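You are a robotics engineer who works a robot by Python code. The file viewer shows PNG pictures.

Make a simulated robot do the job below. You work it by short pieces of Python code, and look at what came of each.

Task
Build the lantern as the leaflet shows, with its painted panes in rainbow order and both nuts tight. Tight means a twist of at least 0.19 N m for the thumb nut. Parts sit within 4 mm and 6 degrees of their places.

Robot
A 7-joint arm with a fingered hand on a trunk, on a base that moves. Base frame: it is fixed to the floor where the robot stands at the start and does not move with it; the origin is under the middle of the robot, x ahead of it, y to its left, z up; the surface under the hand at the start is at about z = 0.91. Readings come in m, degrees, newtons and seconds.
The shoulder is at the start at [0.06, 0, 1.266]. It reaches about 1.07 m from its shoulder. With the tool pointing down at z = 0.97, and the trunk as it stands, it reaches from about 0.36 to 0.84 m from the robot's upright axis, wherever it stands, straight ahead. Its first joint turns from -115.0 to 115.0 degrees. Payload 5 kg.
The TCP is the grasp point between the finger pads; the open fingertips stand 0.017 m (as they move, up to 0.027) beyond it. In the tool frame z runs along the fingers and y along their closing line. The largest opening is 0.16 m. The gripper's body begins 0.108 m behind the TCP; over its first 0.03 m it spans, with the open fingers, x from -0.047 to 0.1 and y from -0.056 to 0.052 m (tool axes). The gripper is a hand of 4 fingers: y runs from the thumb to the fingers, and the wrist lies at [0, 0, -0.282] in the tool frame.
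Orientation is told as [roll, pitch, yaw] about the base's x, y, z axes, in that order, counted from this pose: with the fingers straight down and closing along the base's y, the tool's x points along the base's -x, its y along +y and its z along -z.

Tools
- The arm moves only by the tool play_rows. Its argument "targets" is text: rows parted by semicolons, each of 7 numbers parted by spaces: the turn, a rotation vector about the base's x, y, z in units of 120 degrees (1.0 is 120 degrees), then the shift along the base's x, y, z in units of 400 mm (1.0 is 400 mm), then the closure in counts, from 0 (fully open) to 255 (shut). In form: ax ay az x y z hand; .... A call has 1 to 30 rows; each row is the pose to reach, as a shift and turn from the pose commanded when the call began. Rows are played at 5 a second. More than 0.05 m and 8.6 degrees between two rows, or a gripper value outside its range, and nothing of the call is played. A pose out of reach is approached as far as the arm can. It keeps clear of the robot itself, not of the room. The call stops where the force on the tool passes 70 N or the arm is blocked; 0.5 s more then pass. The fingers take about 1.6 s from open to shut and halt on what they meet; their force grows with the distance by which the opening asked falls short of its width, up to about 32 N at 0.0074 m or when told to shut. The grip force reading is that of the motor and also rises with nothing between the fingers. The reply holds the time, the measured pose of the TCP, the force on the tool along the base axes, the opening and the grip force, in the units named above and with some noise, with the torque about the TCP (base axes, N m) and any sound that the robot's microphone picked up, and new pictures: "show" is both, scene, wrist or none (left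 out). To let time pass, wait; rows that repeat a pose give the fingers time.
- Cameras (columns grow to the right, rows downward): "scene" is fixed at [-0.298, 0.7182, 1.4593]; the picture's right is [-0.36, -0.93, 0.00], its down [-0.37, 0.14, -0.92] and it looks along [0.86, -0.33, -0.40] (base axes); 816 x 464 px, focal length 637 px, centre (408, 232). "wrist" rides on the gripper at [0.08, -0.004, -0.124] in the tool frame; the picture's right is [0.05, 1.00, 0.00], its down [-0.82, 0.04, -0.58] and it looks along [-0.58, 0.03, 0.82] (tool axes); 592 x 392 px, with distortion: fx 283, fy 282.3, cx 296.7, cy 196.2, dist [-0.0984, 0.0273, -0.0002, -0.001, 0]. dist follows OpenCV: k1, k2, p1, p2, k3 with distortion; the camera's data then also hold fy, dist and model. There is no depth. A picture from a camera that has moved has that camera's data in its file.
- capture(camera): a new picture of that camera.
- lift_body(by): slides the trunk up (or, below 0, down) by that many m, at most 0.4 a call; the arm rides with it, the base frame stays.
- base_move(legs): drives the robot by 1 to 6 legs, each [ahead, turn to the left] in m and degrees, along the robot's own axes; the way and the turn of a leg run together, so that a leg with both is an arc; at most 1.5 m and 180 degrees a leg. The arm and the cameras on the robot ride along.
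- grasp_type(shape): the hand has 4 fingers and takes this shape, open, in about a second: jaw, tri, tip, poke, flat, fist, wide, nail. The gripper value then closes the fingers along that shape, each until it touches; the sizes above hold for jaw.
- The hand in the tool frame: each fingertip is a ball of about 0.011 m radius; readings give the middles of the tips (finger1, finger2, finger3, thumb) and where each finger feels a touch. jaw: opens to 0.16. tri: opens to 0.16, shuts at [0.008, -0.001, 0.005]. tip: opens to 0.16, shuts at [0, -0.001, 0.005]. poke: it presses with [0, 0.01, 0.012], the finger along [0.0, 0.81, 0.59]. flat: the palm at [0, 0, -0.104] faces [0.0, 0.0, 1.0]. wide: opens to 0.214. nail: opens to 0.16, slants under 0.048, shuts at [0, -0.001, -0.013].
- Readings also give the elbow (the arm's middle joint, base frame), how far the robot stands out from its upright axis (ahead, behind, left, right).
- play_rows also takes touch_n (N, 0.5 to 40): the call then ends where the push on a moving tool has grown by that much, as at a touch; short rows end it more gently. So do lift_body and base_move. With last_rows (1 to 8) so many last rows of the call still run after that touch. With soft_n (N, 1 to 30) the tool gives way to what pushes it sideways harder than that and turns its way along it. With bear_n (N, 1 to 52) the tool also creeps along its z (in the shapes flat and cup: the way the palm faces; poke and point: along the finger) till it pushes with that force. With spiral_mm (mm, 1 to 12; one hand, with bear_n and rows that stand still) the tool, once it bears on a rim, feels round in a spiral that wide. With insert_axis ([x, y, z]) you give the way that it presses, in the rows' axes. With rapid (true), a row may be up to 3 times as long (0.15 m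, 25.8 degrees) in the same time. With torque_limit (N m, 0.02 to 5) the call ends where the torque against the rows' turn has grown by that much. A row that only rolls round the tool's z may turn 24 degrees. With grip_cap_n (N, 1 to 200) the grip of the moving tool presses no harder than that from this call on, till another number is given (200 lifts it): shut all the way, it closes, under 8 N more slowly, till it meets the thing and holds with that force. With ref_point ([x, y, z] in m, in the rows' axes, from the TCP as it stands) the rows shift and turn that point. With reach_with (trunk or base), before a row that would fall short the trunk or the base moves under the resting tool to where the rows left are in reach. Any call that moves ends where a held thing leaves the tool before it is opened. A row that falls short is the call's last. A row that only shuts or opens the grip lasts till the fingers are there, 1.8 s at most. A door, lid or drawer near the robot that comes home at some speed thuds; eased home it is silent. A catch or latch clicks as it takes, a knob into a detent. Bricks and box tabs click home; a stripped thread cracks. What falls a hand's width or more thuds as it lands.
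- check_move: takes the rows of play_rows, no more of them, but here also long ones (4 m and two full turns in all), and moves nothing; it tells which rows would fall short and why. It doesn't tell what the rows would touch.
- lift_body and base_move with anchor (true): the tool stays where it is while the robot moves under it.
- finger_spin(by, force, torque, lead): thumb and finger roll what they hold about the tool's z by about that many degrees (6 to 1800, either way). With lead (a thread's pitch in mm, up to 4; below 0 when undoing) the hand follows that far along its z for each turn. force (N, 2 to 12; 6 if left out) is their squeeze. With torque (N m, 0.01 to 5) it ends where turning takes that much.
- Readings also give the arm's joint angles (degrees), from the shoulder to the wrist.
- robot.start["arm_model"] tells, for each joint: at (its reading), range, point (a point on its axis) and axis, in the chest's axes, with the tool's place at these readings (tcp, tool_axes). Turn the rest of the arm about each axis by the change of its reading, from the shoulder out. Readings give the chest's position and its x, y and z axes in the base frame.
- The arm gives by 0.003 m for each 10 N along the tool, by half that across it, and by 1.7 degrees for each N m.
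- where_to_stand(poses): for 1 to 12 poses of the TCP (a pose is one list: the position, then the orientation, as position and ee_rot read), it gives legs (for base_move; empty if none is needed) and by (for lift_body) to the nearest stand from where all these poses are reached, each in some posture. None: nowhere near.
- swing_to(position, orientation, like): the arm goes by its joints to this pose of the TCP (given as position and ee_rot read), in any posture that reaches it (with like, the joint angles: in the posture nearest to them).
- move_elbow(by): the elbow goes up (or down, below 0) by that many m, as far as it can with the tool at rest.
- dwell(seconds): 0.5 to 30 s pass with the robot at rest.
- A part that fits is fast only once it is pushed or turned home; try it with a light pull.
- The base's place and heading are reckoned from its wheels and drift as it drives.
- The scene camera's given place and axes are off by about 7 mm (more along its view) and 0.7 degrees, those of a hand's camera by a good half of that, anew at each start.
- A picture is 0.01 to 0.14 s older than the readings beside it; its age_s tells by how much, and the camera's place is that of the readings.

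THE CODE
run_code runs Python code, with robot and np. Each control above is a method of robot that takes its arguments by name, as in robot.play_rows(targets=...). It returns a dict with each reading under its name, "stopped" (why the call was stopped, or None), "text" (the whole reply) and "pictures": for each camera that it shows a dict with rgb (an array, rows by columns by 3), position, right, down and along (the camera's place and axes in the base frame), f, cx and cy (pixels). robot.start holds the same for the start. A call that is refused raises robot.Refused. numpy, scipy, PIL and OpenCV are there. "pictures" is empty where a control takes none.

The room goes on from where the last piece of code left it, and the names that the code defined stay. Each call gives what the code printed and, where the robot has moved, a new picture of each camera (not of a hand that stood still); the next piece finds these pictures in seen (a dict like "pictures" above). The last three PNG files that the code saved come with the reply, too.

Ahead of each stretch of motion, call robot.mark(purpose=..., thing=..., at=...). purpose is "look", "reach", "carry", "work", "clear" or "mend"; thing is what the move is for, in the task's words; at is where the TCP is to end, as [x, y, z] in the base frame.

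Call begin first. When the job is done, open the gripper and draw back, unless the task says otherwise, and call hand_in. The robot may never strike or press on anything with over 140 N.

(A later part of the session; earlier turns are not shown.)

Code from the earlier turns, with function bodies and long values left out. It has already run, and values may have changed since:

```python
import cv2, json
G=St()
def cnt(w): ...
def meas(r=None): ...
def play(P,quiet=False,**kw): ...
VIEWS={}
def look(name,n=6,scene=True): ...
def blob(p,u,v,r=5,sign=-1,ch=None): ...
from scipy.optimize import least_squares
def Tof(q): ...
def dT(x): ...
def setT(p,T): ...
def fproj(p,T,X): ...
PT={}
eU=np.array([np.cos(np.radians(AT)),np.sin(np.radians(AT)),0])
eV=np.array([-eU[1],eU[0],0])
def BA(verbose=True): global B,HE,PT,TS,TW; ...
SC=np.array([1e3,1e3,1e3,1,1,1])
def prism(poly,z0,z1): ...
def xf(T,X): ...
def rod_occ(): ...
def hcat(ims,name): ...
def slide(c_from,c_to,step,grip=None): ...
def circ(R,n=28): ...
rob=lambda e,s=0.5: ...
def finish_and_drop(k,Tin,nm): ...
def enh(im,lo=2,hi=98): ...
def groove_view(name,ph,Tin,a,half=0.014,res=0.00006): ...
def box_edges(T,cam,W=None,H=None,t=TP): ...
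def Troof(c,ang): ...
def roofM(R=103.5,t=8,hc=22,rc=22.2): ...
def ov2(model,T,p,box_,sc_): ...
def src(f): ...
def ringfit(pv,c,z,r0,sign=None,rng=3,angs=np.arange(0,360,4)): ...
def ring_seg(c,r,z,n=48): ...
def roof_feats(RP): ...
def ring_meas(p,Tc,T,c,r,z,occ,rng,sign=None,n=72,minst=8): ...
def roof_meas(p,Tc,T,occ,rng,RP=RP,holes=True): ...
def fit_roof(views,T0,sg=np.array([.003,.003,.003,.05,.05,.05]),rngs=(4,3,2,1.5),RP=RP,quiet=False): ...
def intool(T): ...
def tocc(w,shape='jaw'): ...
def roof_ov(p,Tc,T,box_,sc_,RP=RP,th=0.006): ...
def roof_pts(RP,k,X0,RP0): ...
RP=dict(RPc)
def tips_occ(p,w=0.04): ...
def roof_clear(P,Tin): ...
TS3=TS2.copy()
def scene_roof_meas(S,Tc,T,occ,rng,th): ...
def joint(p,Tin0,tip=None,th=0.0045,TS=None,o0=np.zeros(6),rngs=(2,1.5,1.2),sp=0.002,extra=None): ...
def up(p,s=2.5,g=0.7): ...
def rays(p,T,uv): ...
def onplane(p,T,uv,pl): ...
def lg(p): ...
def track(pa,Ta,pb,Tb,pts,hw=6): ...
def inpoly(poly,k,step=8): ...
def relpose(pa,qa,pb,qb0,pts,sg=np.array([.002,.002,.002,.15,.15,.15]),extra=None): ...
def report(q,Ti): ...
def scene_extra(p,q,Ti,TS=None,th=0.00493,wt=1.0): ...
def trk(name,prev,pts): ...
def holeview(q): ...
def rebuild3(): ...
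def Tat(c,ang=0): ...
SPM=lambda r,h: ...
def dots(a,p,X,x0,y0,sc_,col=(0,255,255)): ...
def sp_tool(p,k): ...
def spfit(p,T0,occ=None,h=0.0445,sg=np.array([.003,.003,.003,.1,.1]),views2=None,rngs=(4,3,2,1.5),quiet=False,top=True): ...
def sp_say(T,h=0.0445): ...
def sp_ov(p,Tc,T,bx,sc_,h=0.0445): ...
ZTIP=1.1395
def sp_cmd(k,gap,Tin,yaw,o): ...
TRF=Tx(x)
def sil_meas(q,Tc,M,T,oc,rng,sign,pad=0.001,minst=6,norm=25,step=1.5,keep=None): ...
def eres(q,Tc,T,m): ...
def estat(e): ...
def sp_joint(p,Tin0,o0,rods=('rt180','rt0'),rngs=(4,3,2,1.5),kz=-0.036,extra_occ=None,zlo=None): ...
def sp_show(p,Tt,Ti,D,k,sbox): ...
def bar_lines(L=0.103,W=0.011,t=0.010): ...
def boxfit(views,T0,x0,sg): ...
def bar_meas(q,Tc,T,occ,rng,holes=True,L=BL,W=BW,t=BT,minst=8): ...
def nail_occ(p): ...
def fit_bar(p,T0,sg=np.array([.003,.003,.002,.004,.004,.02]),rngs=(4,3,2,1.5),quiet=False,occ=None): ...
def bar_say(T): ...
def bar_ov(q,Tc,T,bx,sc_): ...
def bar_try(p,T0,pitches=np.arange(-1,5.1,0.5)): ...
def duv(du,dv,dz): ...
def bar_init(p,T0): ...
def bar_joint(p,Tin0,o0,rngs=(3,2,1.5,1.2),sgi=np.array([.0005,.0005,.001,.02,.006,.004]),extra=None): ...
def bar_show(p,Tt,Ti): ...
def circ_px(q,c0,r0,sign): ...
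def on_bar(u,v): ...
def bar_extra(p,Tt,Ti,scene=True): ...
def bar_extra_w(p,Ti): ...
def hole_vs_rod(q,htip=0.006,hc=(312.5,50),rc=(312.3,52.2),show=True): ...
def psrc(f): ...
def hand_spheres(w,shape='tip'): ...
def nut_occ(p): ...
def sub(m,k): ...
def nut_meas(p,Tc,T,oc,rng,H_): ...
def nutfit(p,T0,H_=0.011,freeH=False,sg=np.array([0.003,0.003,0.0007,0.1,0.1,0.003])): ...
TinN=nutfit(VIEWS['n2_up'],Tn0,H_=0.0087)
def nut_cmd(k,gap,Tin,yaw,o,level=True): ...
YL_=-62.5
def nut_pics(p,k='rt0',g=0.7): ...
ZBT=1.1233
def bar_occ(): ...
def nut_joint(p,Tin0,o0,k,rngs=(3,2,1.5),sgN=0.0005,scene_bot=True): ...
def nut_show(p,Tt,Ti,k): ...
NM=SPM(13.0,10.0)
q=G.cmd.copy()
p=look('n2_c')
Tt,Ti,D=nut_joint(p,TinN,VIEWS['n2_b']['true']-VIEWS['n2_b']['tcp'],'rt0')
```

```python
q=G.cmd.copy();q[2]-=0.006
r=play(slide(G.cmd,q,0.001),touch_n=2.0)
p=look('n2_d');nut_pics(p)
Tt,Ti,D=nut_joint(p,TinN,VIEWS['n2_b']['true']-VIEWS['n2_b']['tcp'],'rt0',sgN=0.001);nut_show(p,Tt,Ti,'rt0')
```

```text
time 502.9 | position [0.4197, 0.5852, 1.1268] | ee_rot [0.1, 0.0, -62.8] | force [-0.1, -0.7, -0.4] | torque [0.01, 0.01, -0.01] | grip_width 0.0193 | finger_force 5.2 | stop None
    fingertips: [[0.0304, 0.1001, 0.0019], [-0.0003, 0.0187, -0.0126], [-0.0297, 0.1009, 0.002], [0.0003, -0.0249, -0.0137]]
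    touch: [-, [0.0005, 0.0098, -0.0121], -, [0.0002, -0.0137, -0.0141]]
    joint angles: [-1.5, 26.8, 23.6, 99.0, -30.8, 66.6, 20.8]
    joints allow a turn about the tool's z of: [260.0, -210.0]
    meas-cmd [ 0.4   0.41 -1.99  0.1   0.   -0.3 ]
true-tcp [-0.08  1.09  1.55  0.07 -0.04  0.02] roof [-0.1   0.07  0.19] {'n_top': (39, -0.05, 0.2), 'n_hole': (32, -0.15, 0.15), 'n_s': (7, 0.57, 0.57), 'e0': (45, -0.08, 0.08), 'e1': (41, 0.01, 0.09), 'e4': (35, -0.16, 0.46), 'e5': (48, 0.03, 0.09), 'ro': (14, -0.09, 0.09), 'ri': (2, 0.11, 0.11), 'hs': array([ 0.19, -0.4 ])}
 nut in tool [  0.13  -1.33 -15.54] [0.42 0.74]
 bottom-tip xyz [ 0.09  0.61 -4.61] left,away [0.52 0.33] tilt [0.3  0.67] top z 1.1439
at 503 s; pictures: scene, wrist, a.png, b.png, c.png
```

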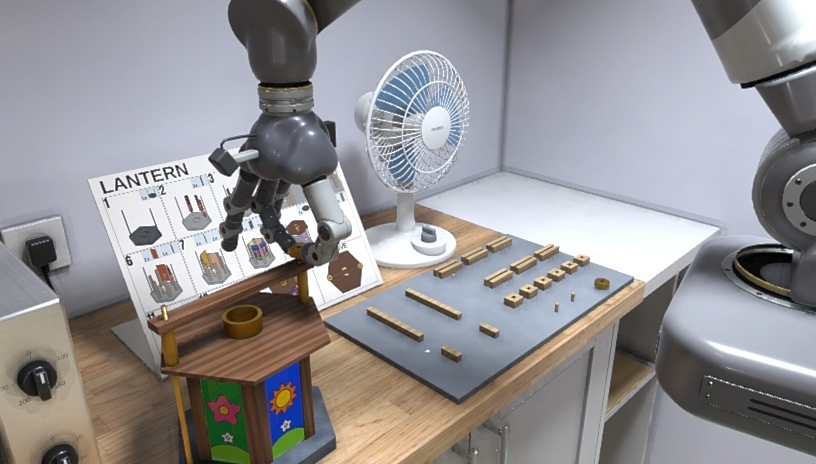

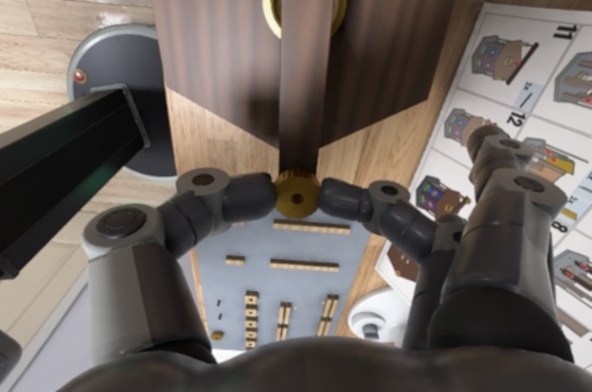

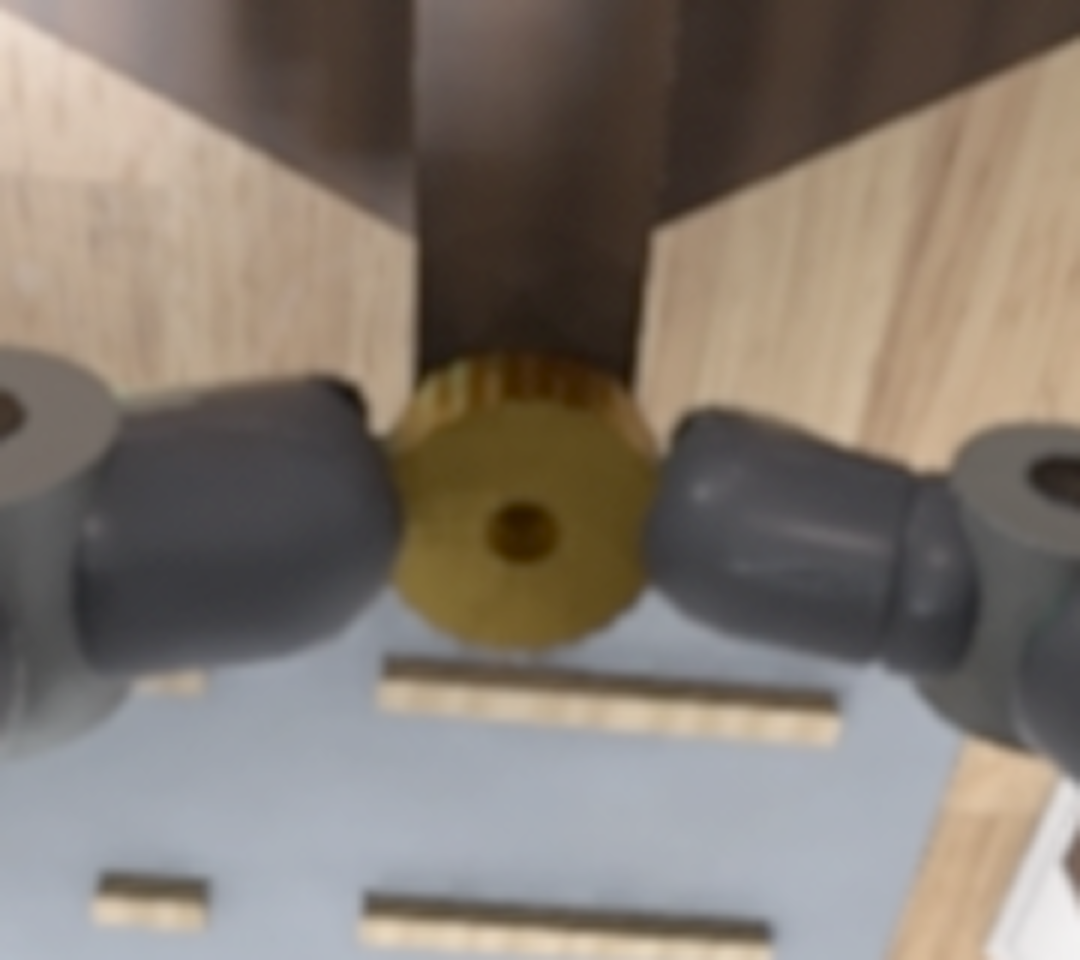

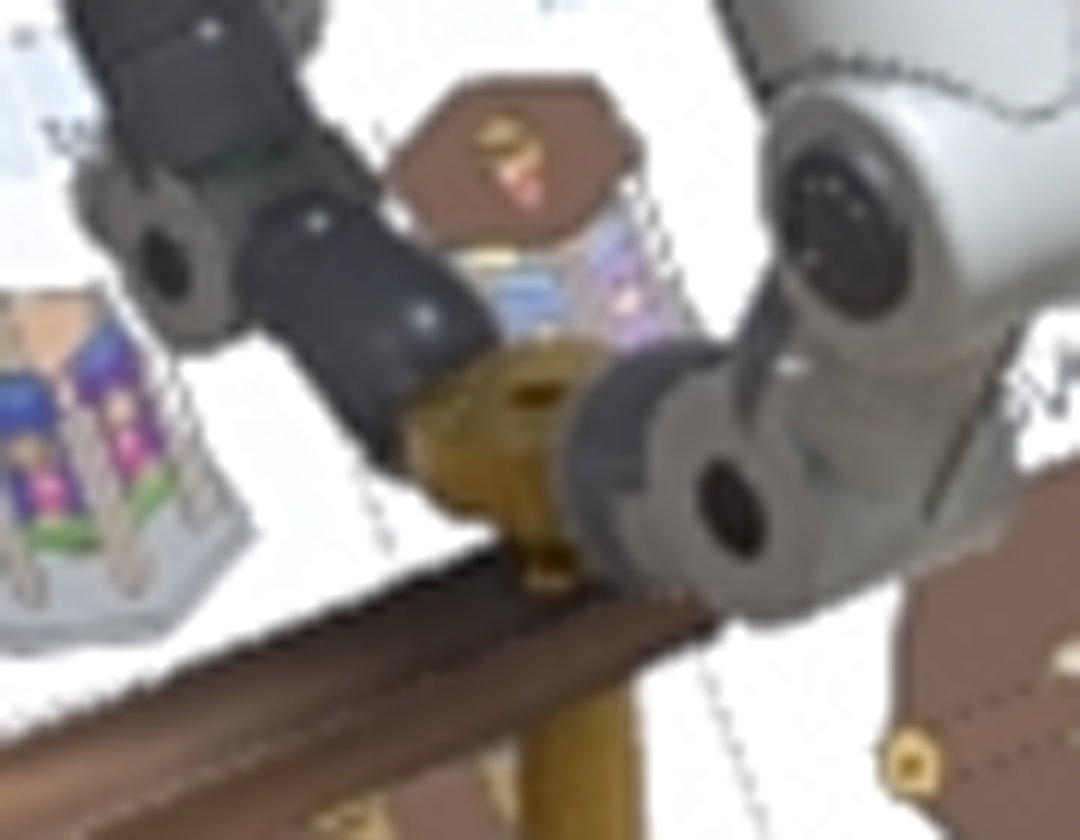

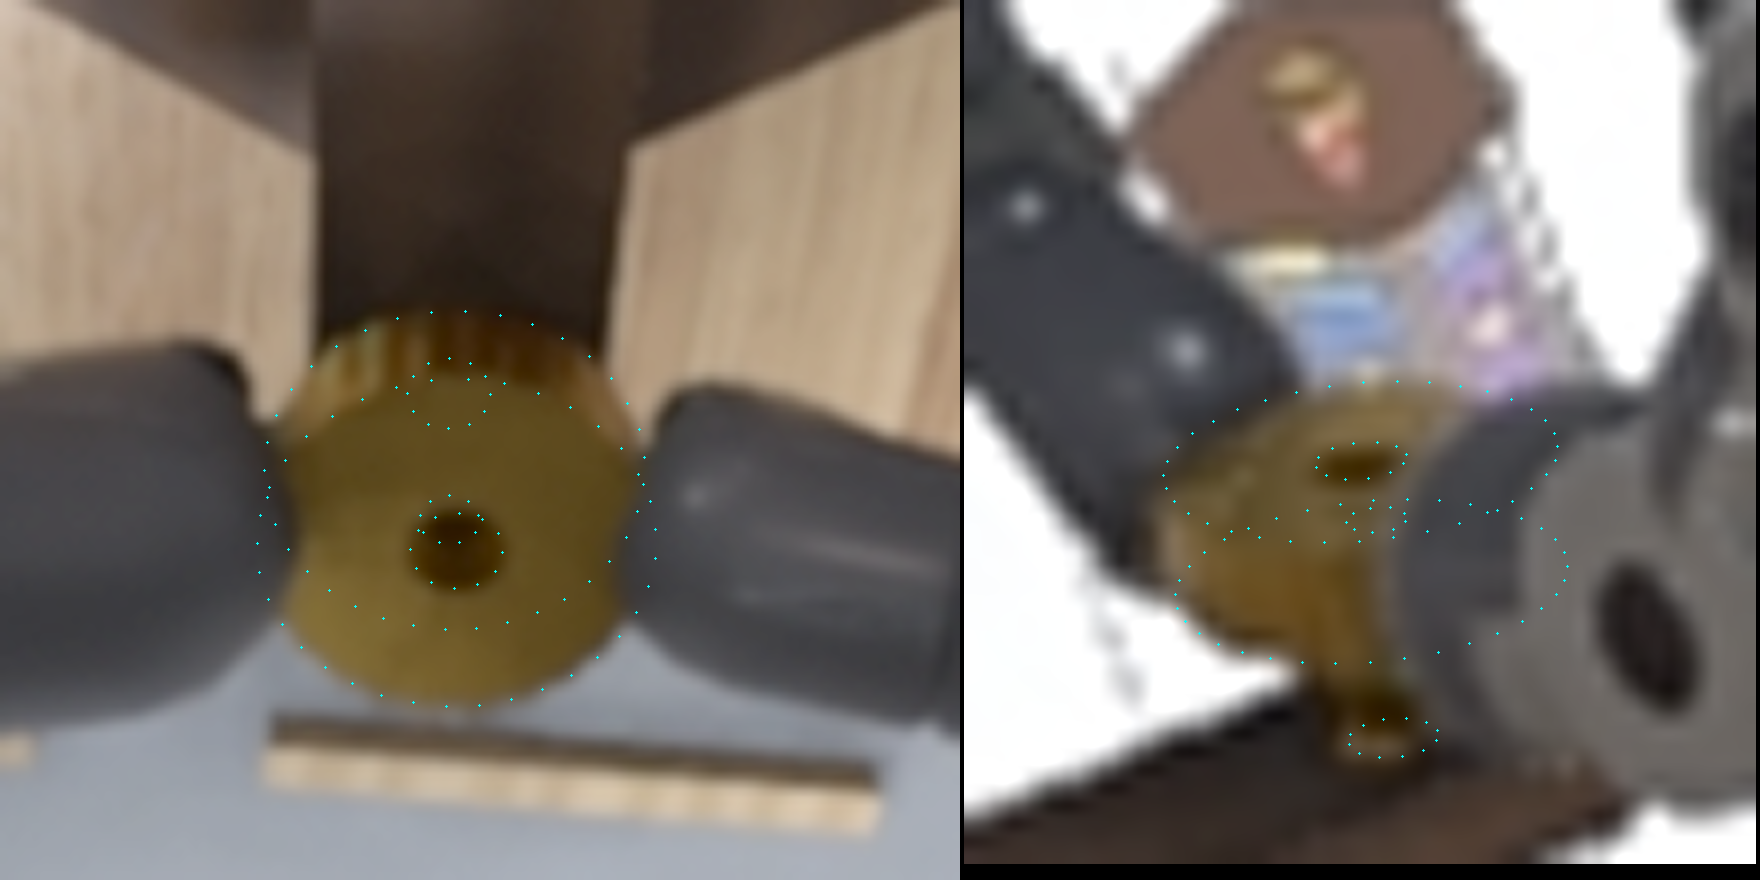

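```python
q=G.cmd.copy();q[2]-=0.005
r=play(slide(G.cmd,q,0.001),touch_n=2.0)
p=look('n2_e');nut_pics(p)
Tt,Ti,D=nut_joint(p,TinN,VIEWS['n2_d']['true']-VIEWS['n2_d']['tcp'],'rt0',sgN=0.001,scene_bot=False);nut_show(p,Tt,Ti,'rt0')
```

```text
time 504.3 | position [0.4187, 0.586, 1.1255] | ee_rot [0.1, 0.0, -62.8] | force [0.2, -1.9, -0.5] | torque [0.06, 0.0, 0.04] | grip_width 0.0196 | finger_force 5.1 | stop stopped in row 4: the force on the tool changed by as much as was asked; the commanded pose now lies on the row's line, as far along as the tool got
    fingertips: [[0.0304, 0.1001, 0.0019], [-0.0002, 0.0181, -0.0121], [-0.0297, 0.1009, 0.002], [0.0003, -0.0249, -0.0137]]
    touch: [-, [0.0004, 0.0091, -0.0122], -, [0.0002, -0.0137, -0.0145]]
    joint angles: [-1.5, 26.9, 23.5, 99.3, -30.7, 66.1, 20.9]
    joints allow a turn about the tool's z of: [260.0, -210.0]
    stopped in row 4: the force on the tool changed by as much as was asked; the commanded pose now lies on the row's line, as far along as the tool got
    meas-cmd [0. 0. 0. 0. 0. 0.]
true-tcp [ 0.86  0.39  0.51  0.08 -0.1   0.03] roof [-0.53  0.2   0.28] {'n_top': (39, 0.09, 0.12), 'n_hole': (32, -0.29, 0.29), 'e0': (45, -0.11, 0.11), 'e1': (41, 0.04, 0.08), 'e5': (47, -0.01, 0.09), 'ro': (13, -0.18, 0.18), 'ri': (2, 0.16, 0.16), 'hs': array([ 0.33, -0.18])}
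 nut in tool [ -0.08  -1.46 -15.41] [-0.47  0.71]
 bottom-tip xyz [-0.06  0.6  -7.09] left,away [0.57 0.19] tilt [ 0.65 -0.08] top z 1.1414
at 504 s; pictures: scene, wrist, a.png, b.png, c.png
```

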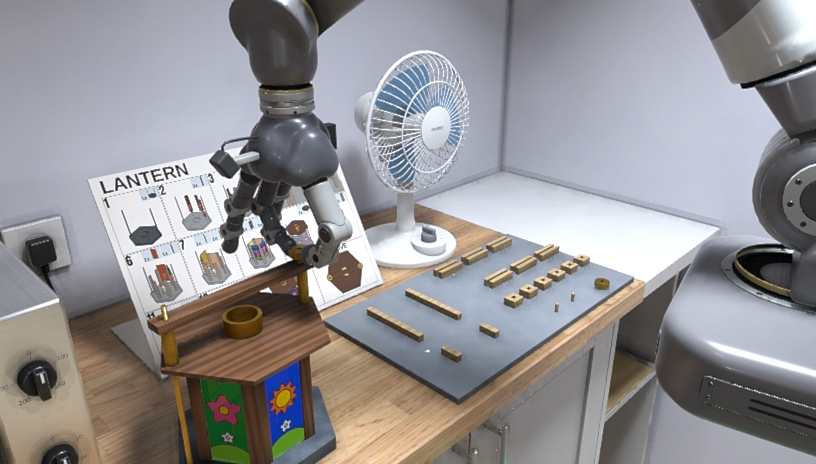

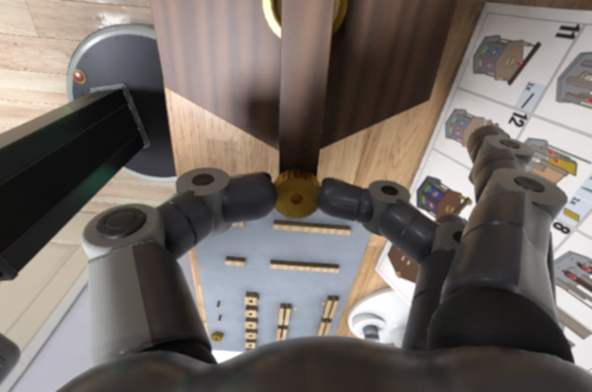

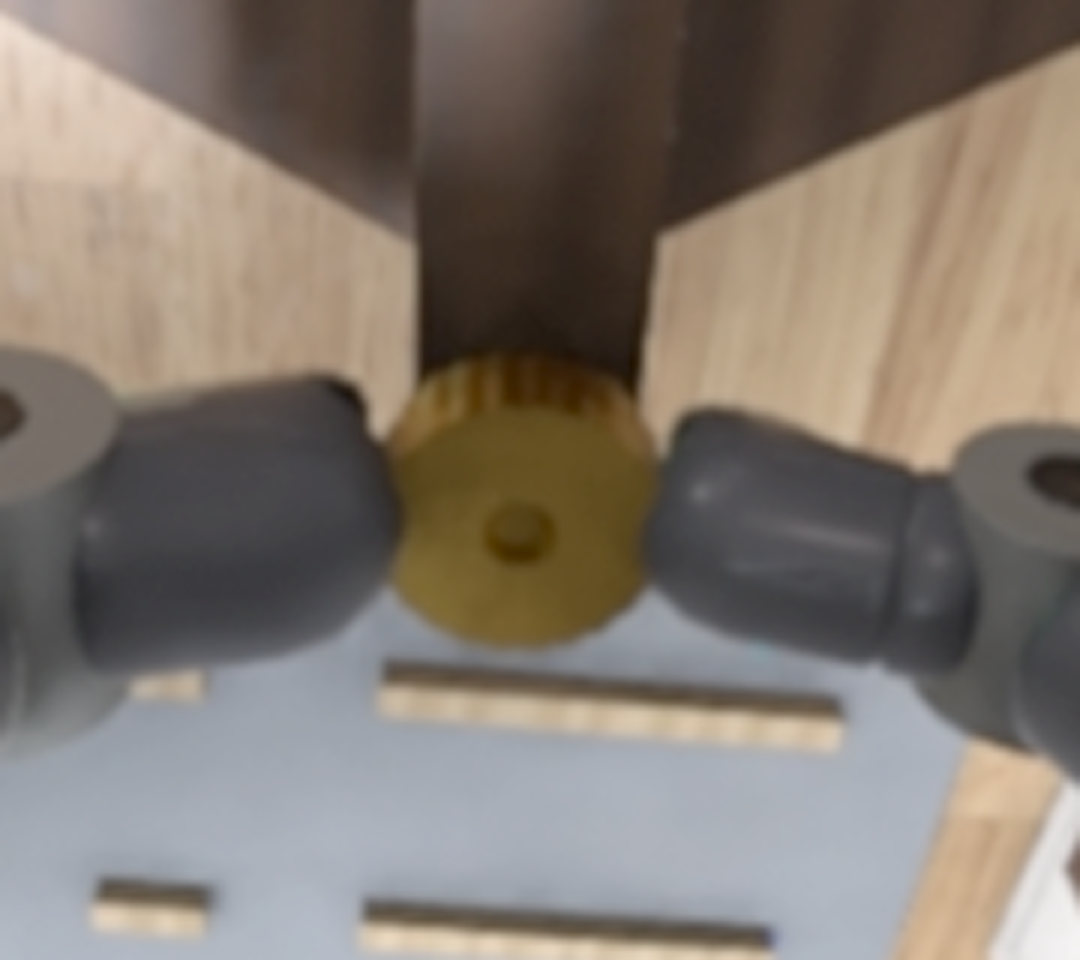

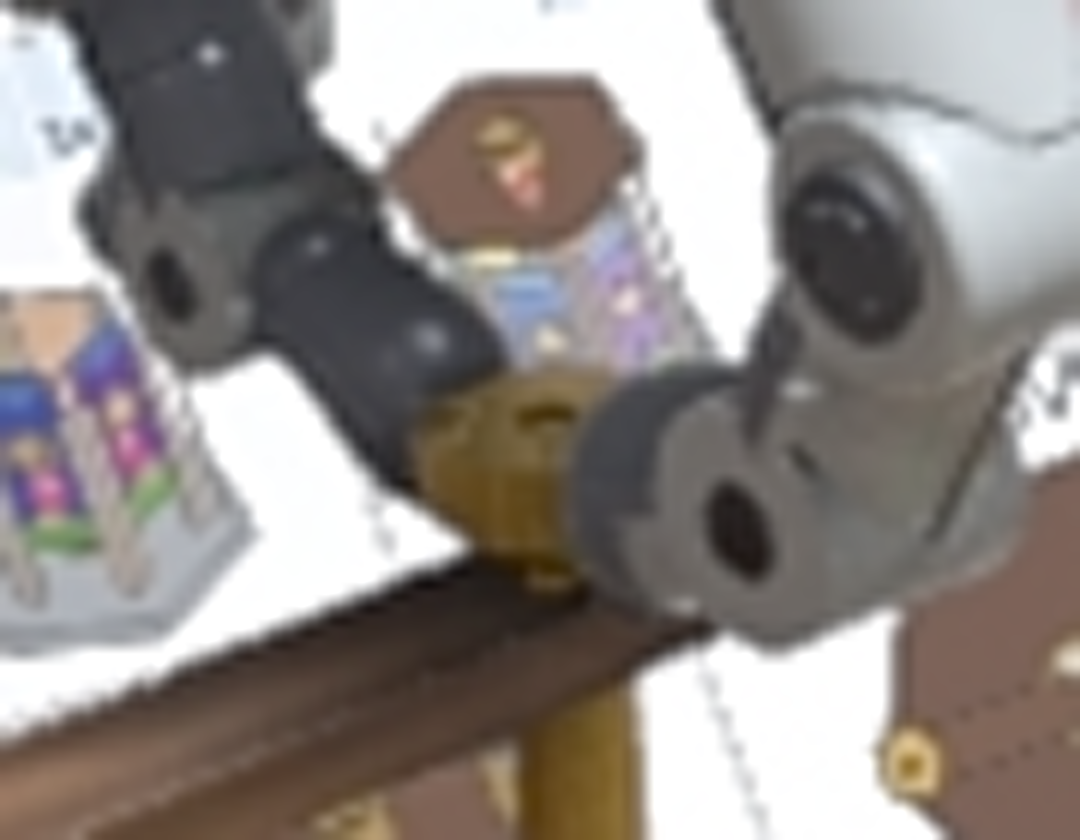

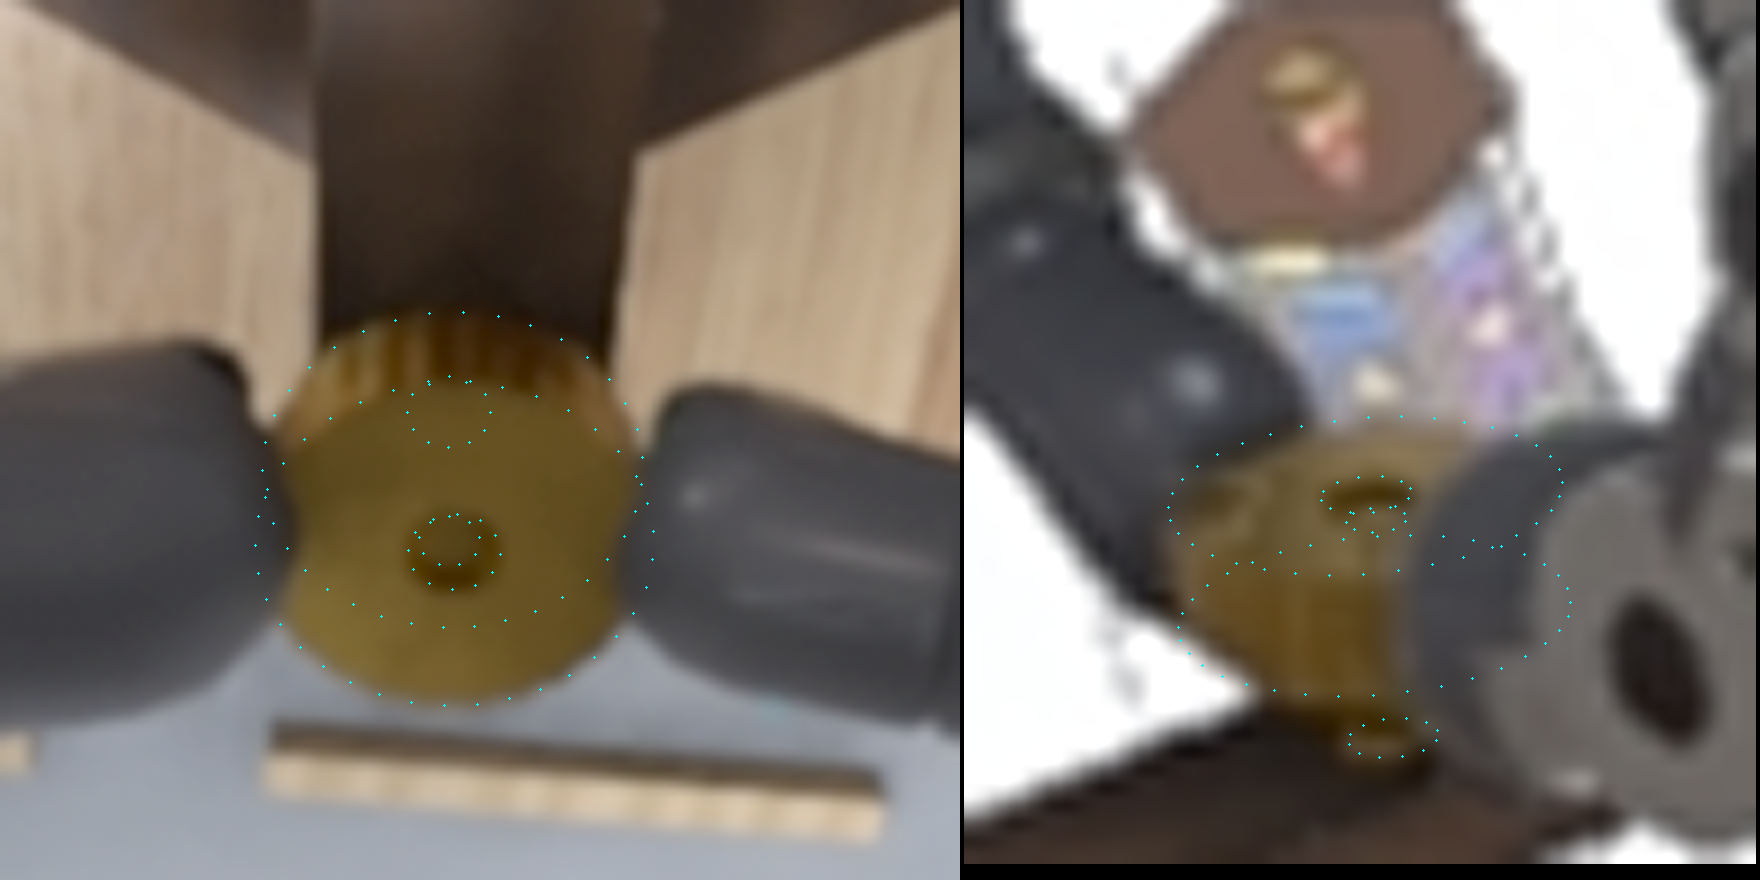

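```python
q=G.cmd.copy();q[1]-=0.0005
r=play([np.r_[q,255]]*4,bear_n=2);G.cmd=meas()
p=look('n2_f');nut_pics(p)
Tt,Ti,D=nut_joint(p,TinN,VIEWS['n2_d']['true']-VIEWS['n2_d']['tcp'],'rt0',sgN=0.001,scene_bot=False);nut_show(p,Tt,Ti,'rt0')
```

```text
time 505.2 | position [0.4175, 0.5853, 1.1237] | ee_rot [0.1, 0.0, -62.8] | force [0.4, -1.6, 2.0] | torque [0.04, 0.0, 0.03] | grip_width 0.0196 | finger_force 4.6 | stop None
    mean force: [0.1, -1.54, 1.0]
    fingertips: [[0.0304, 0.1001, 0.0019], [-0.0002, 0.0181, -0.0121], [-0.0297, 0.1009, 0.002], [0.0003, -0.0249, -0.0137]]
    touch: [-, [0.0, 0.0103, -0.0119], -, [0.0001, -0.0132, -0.0135]]
    joint angles: [-1.5, 26.9, 23.5, 99.4, -30.7, 66.0, 21.0]
    joints allow a turn about the tool's z of: [260.0, -210.0]
    meas-cmd [-1.2 -0.2 -1.8  0.   0.   0. ]
true-tcp [ 2.    0.95  1.7   0.08 -0.1   0.02] roof [-0.54  0.19  0.35] {'n_top': (39, 0.07, 0.12), 'n_hole': (32, -0.43, 0.43), 'e0': (45, -0.11, 0.11), 'e1': (41, 0.06, 0.1), 'e5': (47, 0.01, 0.09), 'ro': (13, 0.01, 0.16), 'ri': (2, 0.2, 0.2), 'hs': array([ 0.42, -0.14])}
 nut in tool [ -0.08  -1.31 -15.88] [-0.38  0.79]
 bottom-tip xyz [ 0.01  0.52 -7.23] left,away [0.47 0.23] tilt [0.67 0.03] top z 1.1413
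at 505 s; pictures: scene, wrist, a.png, b.png, c.png
```

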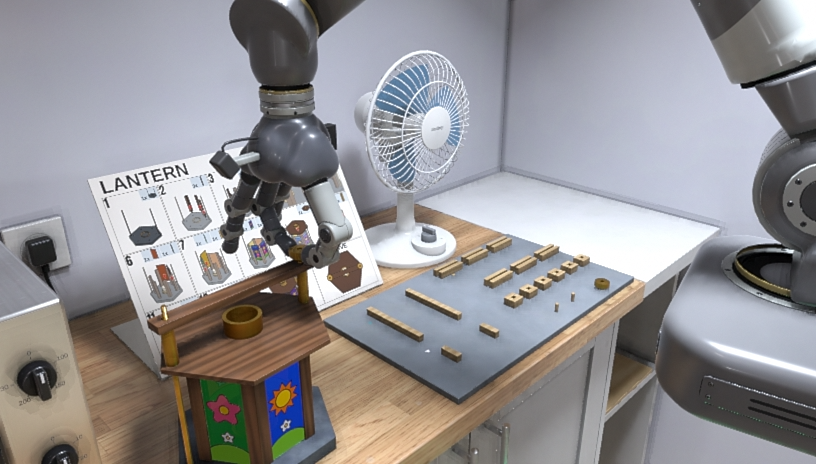

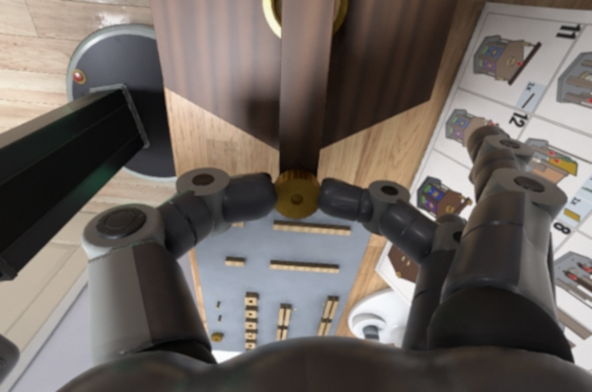

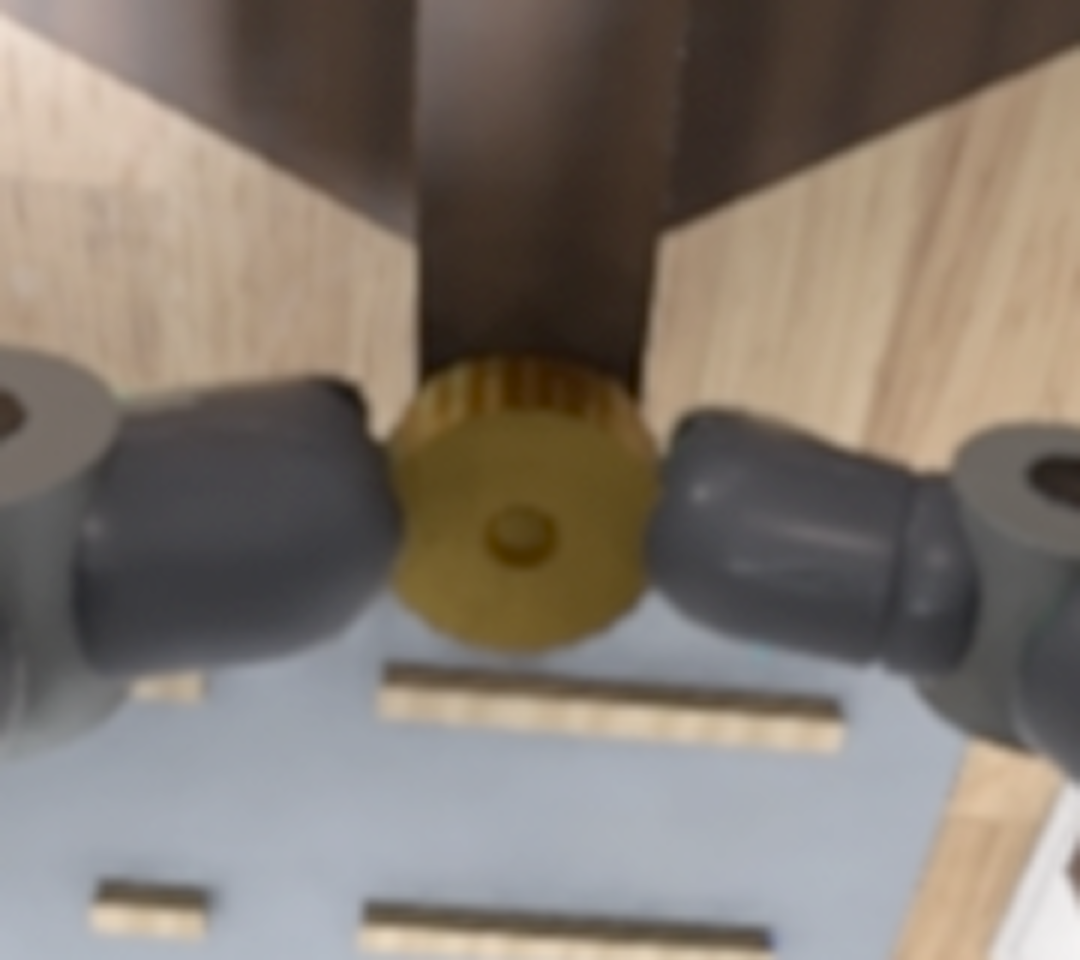

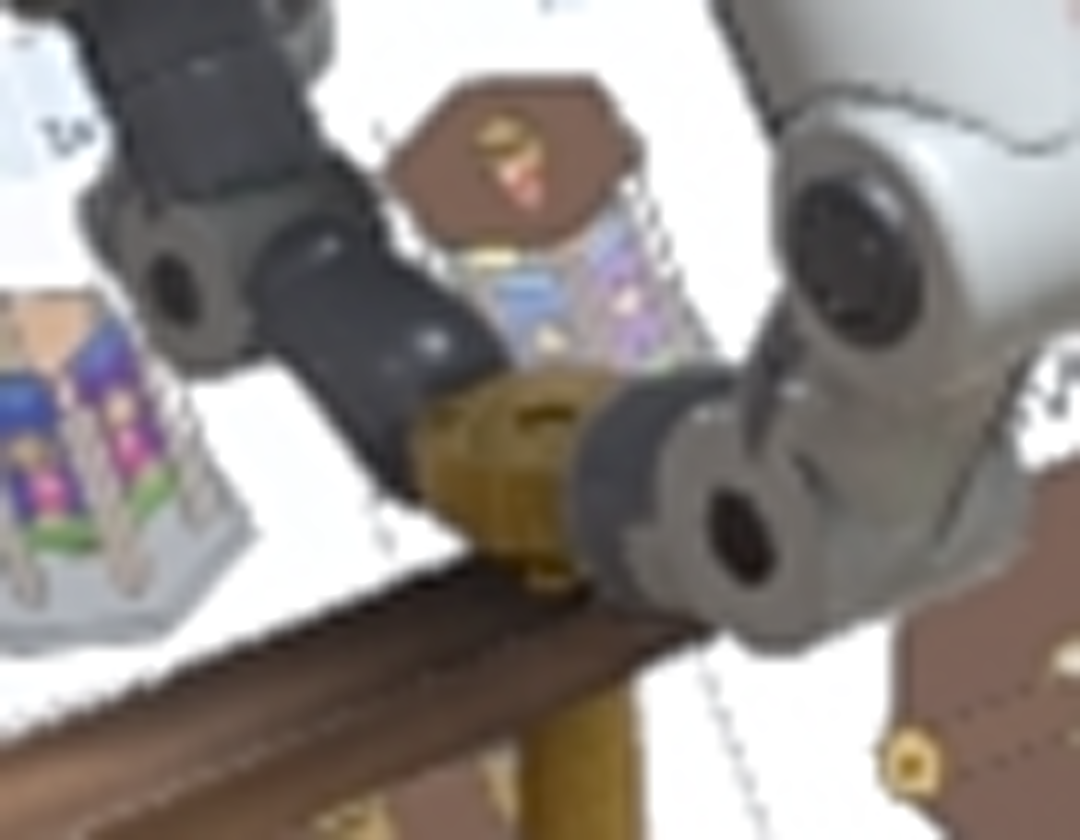

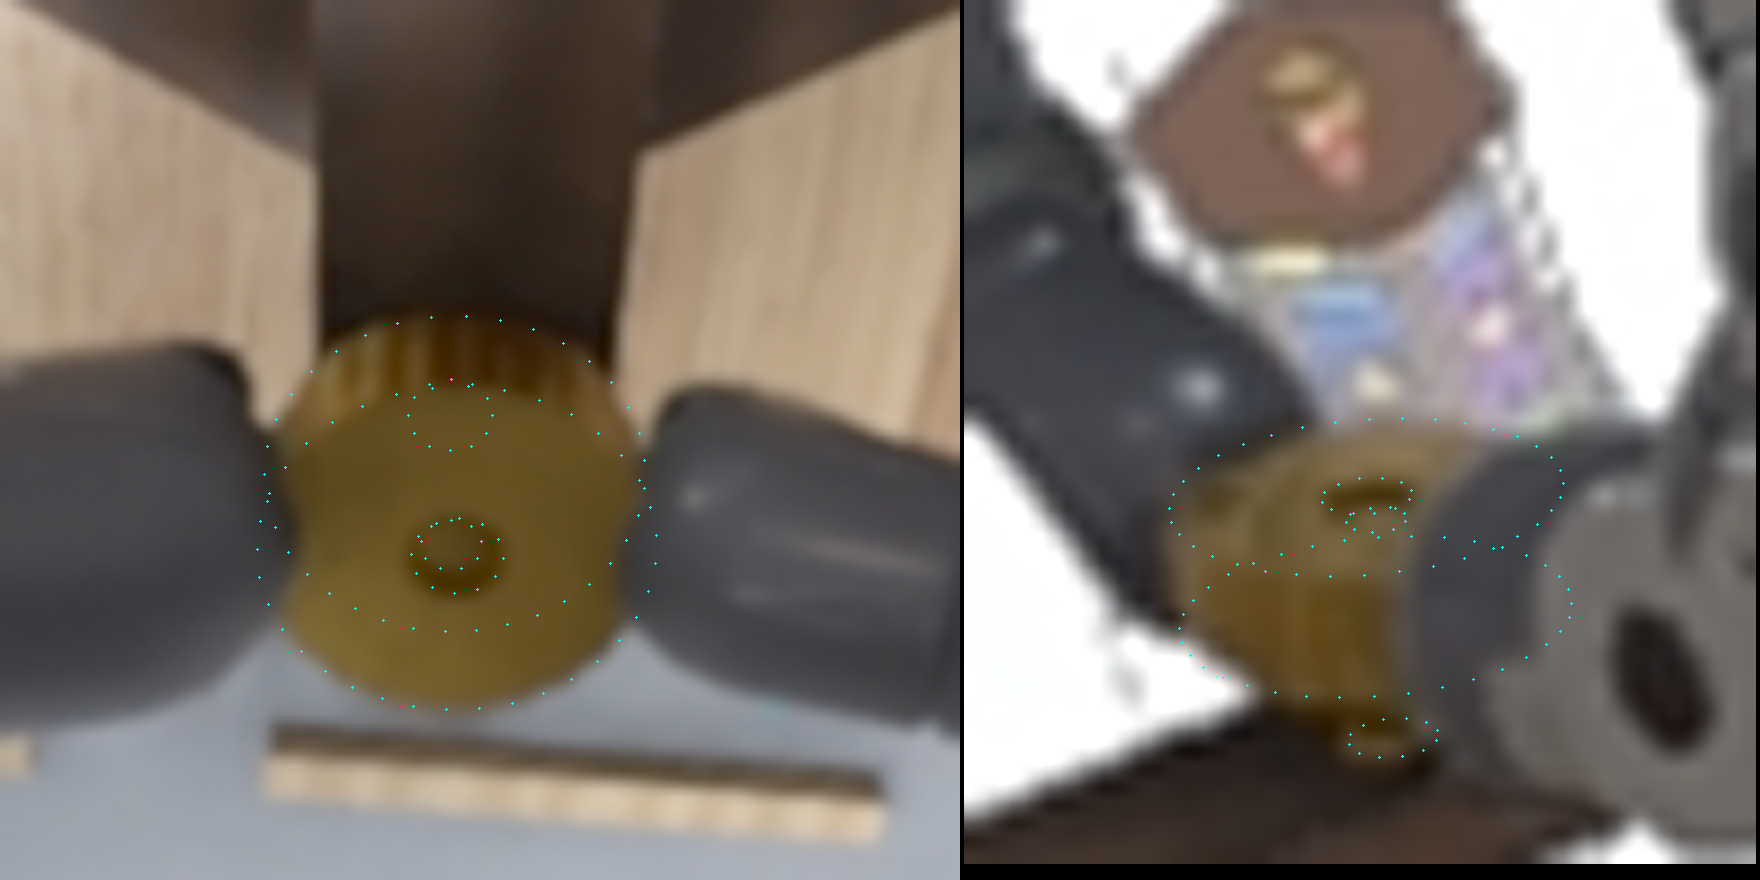

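```python
robot.mark(purpose='work',thing='thumb nut',at=[0.4187,0.5857,1.116])
def spin(**kw):
    r=robot.finger_spin(**kw);G.last=r;G.cmd=meas(r);G.grip=cnt(r['grip_width']);G.log.append((G.cmd[None],kw,r));print(r['text']);return r
r=spin(by=360,force=5,torque=0.08,lead=2.5)
p=look('n2_s1');nut_pics(p)
```

```text
time: 526.9
position: [0.4168, 0.584, 1.1219]
ee_rot: [-0.4, -0.1, 117.5]
force: [-0.1, 0.3, 0.6]
mean force: [0.12, -0.49, 0.04]
torque: [0.01, 0.01, 0.02]
grip_width: 0.0284
finger_force: 0.1
shape: nail
fingertips: [[0.0295, 0.1237, -0.0144], [-0.0001, 0.0251, -0.0109], [-0.0298, 0.1248, -0.0152], [-0.0003, -0.0265, -0.0143]]
joint angles: [-73.0, 64.4, -88.0, 100.4, 34.3, 100.2, 132.5]
elbow: [0.0358, 0.4737, 1.4327]
trunk travel left (down, up): [-0.873, 0.117]
robot x, y, heading: [0.063, 0.0944, 36.5]
stands out: [0.665, 0.302, 0.409, 0.345]
chest position: [0.0666, 0.0951, 1.264]
chest axes: [[0.8048, 0.5936, -0.0001], [-0.5936, 0.8048, -0.0002], [-0.0001, 0.0002, 1.0]]
fingers rolled: 360.0
strokes: 3
at 527 s; pictures: scene, wrist, a.png, b.png
```

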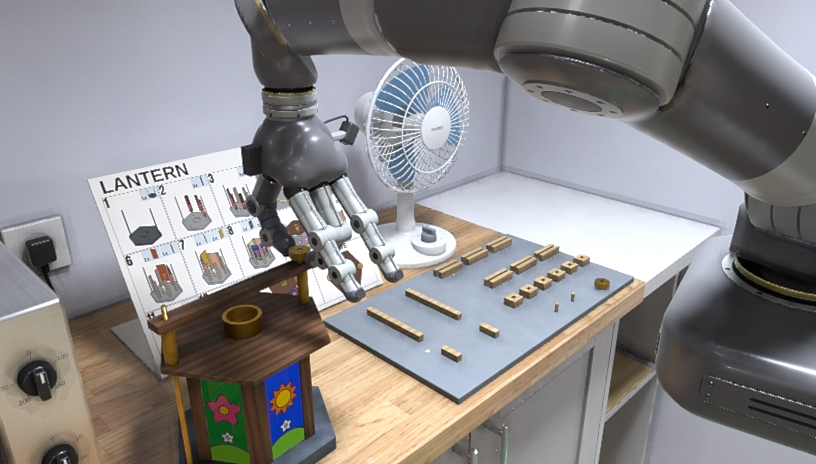

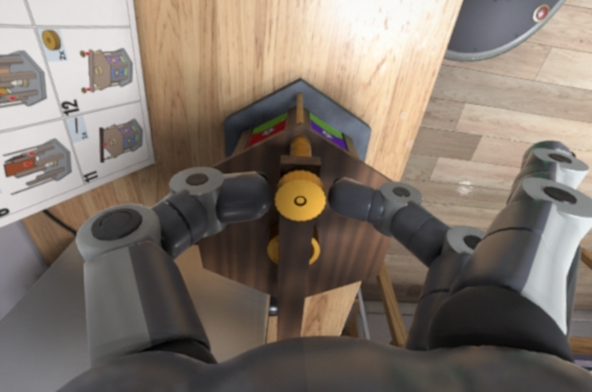

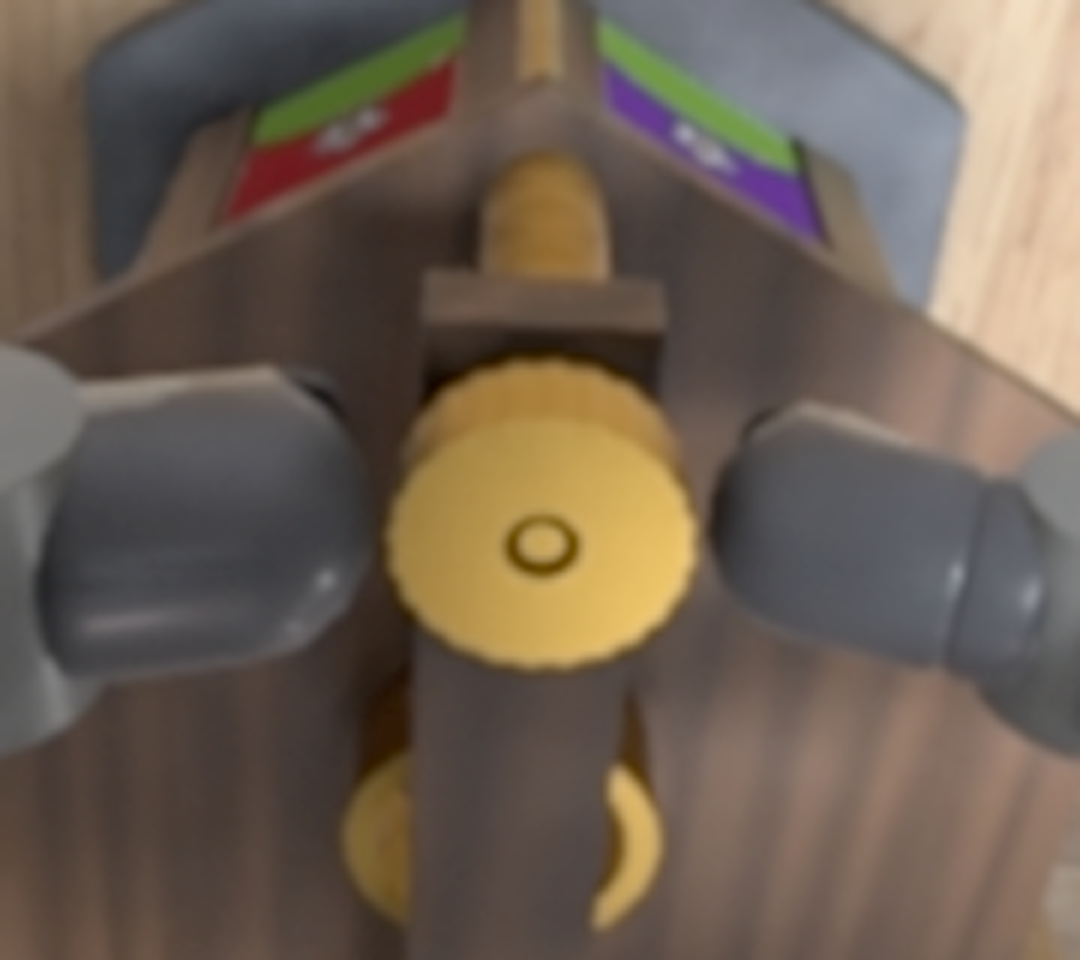

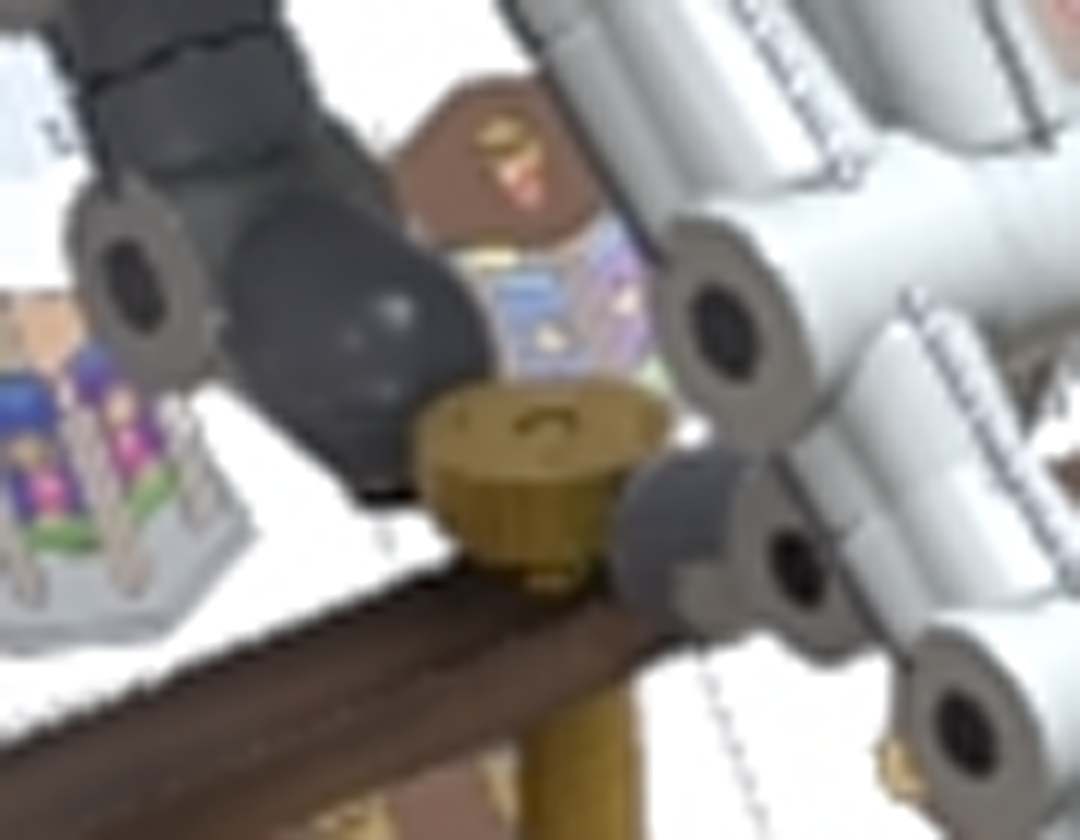

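```python
am=robot.start['arm_model'];print(json.dumps(am,default=lambda o:o.tolist() if hasattr(o,'tolist') else str(o))[:1800])
def scene_shift(Sa,Sb,box_):
    x0,y0,x1,y1=box_;a=Sa['rgb'][y0:y1,x0:x1].astype(np.float32).mean(2);b=Sb['rgb'][y0:y1,x0:x1].astype(np.float32).mean(2)
    M=np.eye(2,3,dtype=np.float32);cc,M=cv2.findTransformECC(a,b,M,cv2.MOTION_TRANSLATION,(3,100,1e-6),None,1);return M[:,2].round(2),round(cc,3)
Sa,Sb=VIEWS['n2_h']['S'],VIEWS['n2_s1']['S']
for nm,bx_ in(('leftrod',(145,300,195,375)),('base',(195,375,340,462)),('leaflet',(90,165,200,260)),('oven',(5,330,70,460)),('fan',(380,215,460,266)),('tray',(360,300,510,370))): print(nm,scene_shift(Sa,Sb,bx_))
def nut_top(p,k,z0,sg_=0.002):
    """nut top: height from the scene picture (axis on the rod), place in the tool from the wrist picture"""
    S=p['S'];x=np.array([0,0,z0]);c=PT[k][:2]
    for rng in(2.5,1.5,1.5):
        T=Tat(np.r_[c+x[:2],x[2]]);a=np.linspace(0,2*np.pi,60,endpoint=False)
        m=ring_meas(S,TS3,T,(0,0),0.013,0,None,rng,n=60,minst=10)
        d=(xf(T,m[0])-T[:3,3])[:,:2]@np.array([0.98,-0.18]);m=sub(m,np.abs(d)>0.008)
        x=least_squares(lambda x:np.r_[x[:2]/0.0003,rob(eres(S,TS3,Tat(np.r_[c+x[:2],x[2]]),m))*m[3]/0.5],x,x_scale=1e-3).x
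    print('scene: nut top',x.round(4),estat(eres(S,TS3,Tat(np.r_[c+x[:2],x[2]]),m)));return x[2]
for k in('n2_f','n2_s1'): nut_top(VIEWS[k],'rt0',1.1407)
T_=nutfit(VIEWS['n2_s1'],TinN@dT([0,0.0018,0.002,0,0,0]),H_=0.0087,sg=np.array([0.003,0.003,0.005,0.02,0.02,0.003]))
```

```text
{"at": [-32.19, 17.27, 17.06, 107.56, -23.89, 65.7, -56.02], "range": [[-112.0, 112.0], [-18.0, 155.0], [-147.0, 147.0], [2.0, 147.0], [-164.0, 164.0], [-164.0, 164.0], [-172.0, 172.0]], "point": [[0.06, -0.0002, -0.0999], [0.06, -0.0002, 0.0001], [0.0891, 0.0181, 0.1109], [0.1815, 0.0899, 0.3583], [0.2627, 0.1868, 0.3207], [0.3996, 0.3613, 0.1714], [0.3995, 0.3613, 0.1014]], "axis": [[0.0, 0.0002, -1.0], [-0.5327, 0.8463, 0.0001], [0.2512, 0.158, 0.955], [-0.7463, 0.6598, 0.0872], [0.5119, 0.6528, -0.5585], [-0.4841, 0.7184, -0.4996], [-0.0002, 0.0006, -1.0]], "slides": [false, false, false, false, false, false, false], "tcp": [0.3995, 0.3614, -0.1103], "tool_axes": [[-1.0, 0.0, 0.0002], [0.0, 1.0, 0.0006], [-0.0002, 0.0006, -1.0]]}
leftrod (array([-0.12,  0.07], dtype=float32), 0.935)
base (array([ 0.07, -0.  ], dtype=float32), 0.974)
leaflet (array([-0., -0.], dtype=float32), 1.0)
oven (array([ 0., -0.], dtype=float32), 1.0)
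fan (array([ 0.21, -0.1 ], dtype=float32), 0.931)
tray (array([ 0.03, -0.  ], dtype=float32), 0.999)
scene: nut top [-0.0000e+00 -1.0000e-04  1.1408e+00] (31, 0.09, 0.25)
scene: nut top [0.0000e+00 1.0000e-04 1.1399e+00] (34, 0.1, 0.13)
nut top [  0.81   0.3  -18.55] axis [ 0.19 -0.07] H 8.7 {'top': (42, 0.05, 0.15), 'hole': (32, -0.12, 0.12), 'bot': (17, 1.26, 1.37)}
at 527 s; pictures: none, as the robot has not moved
```

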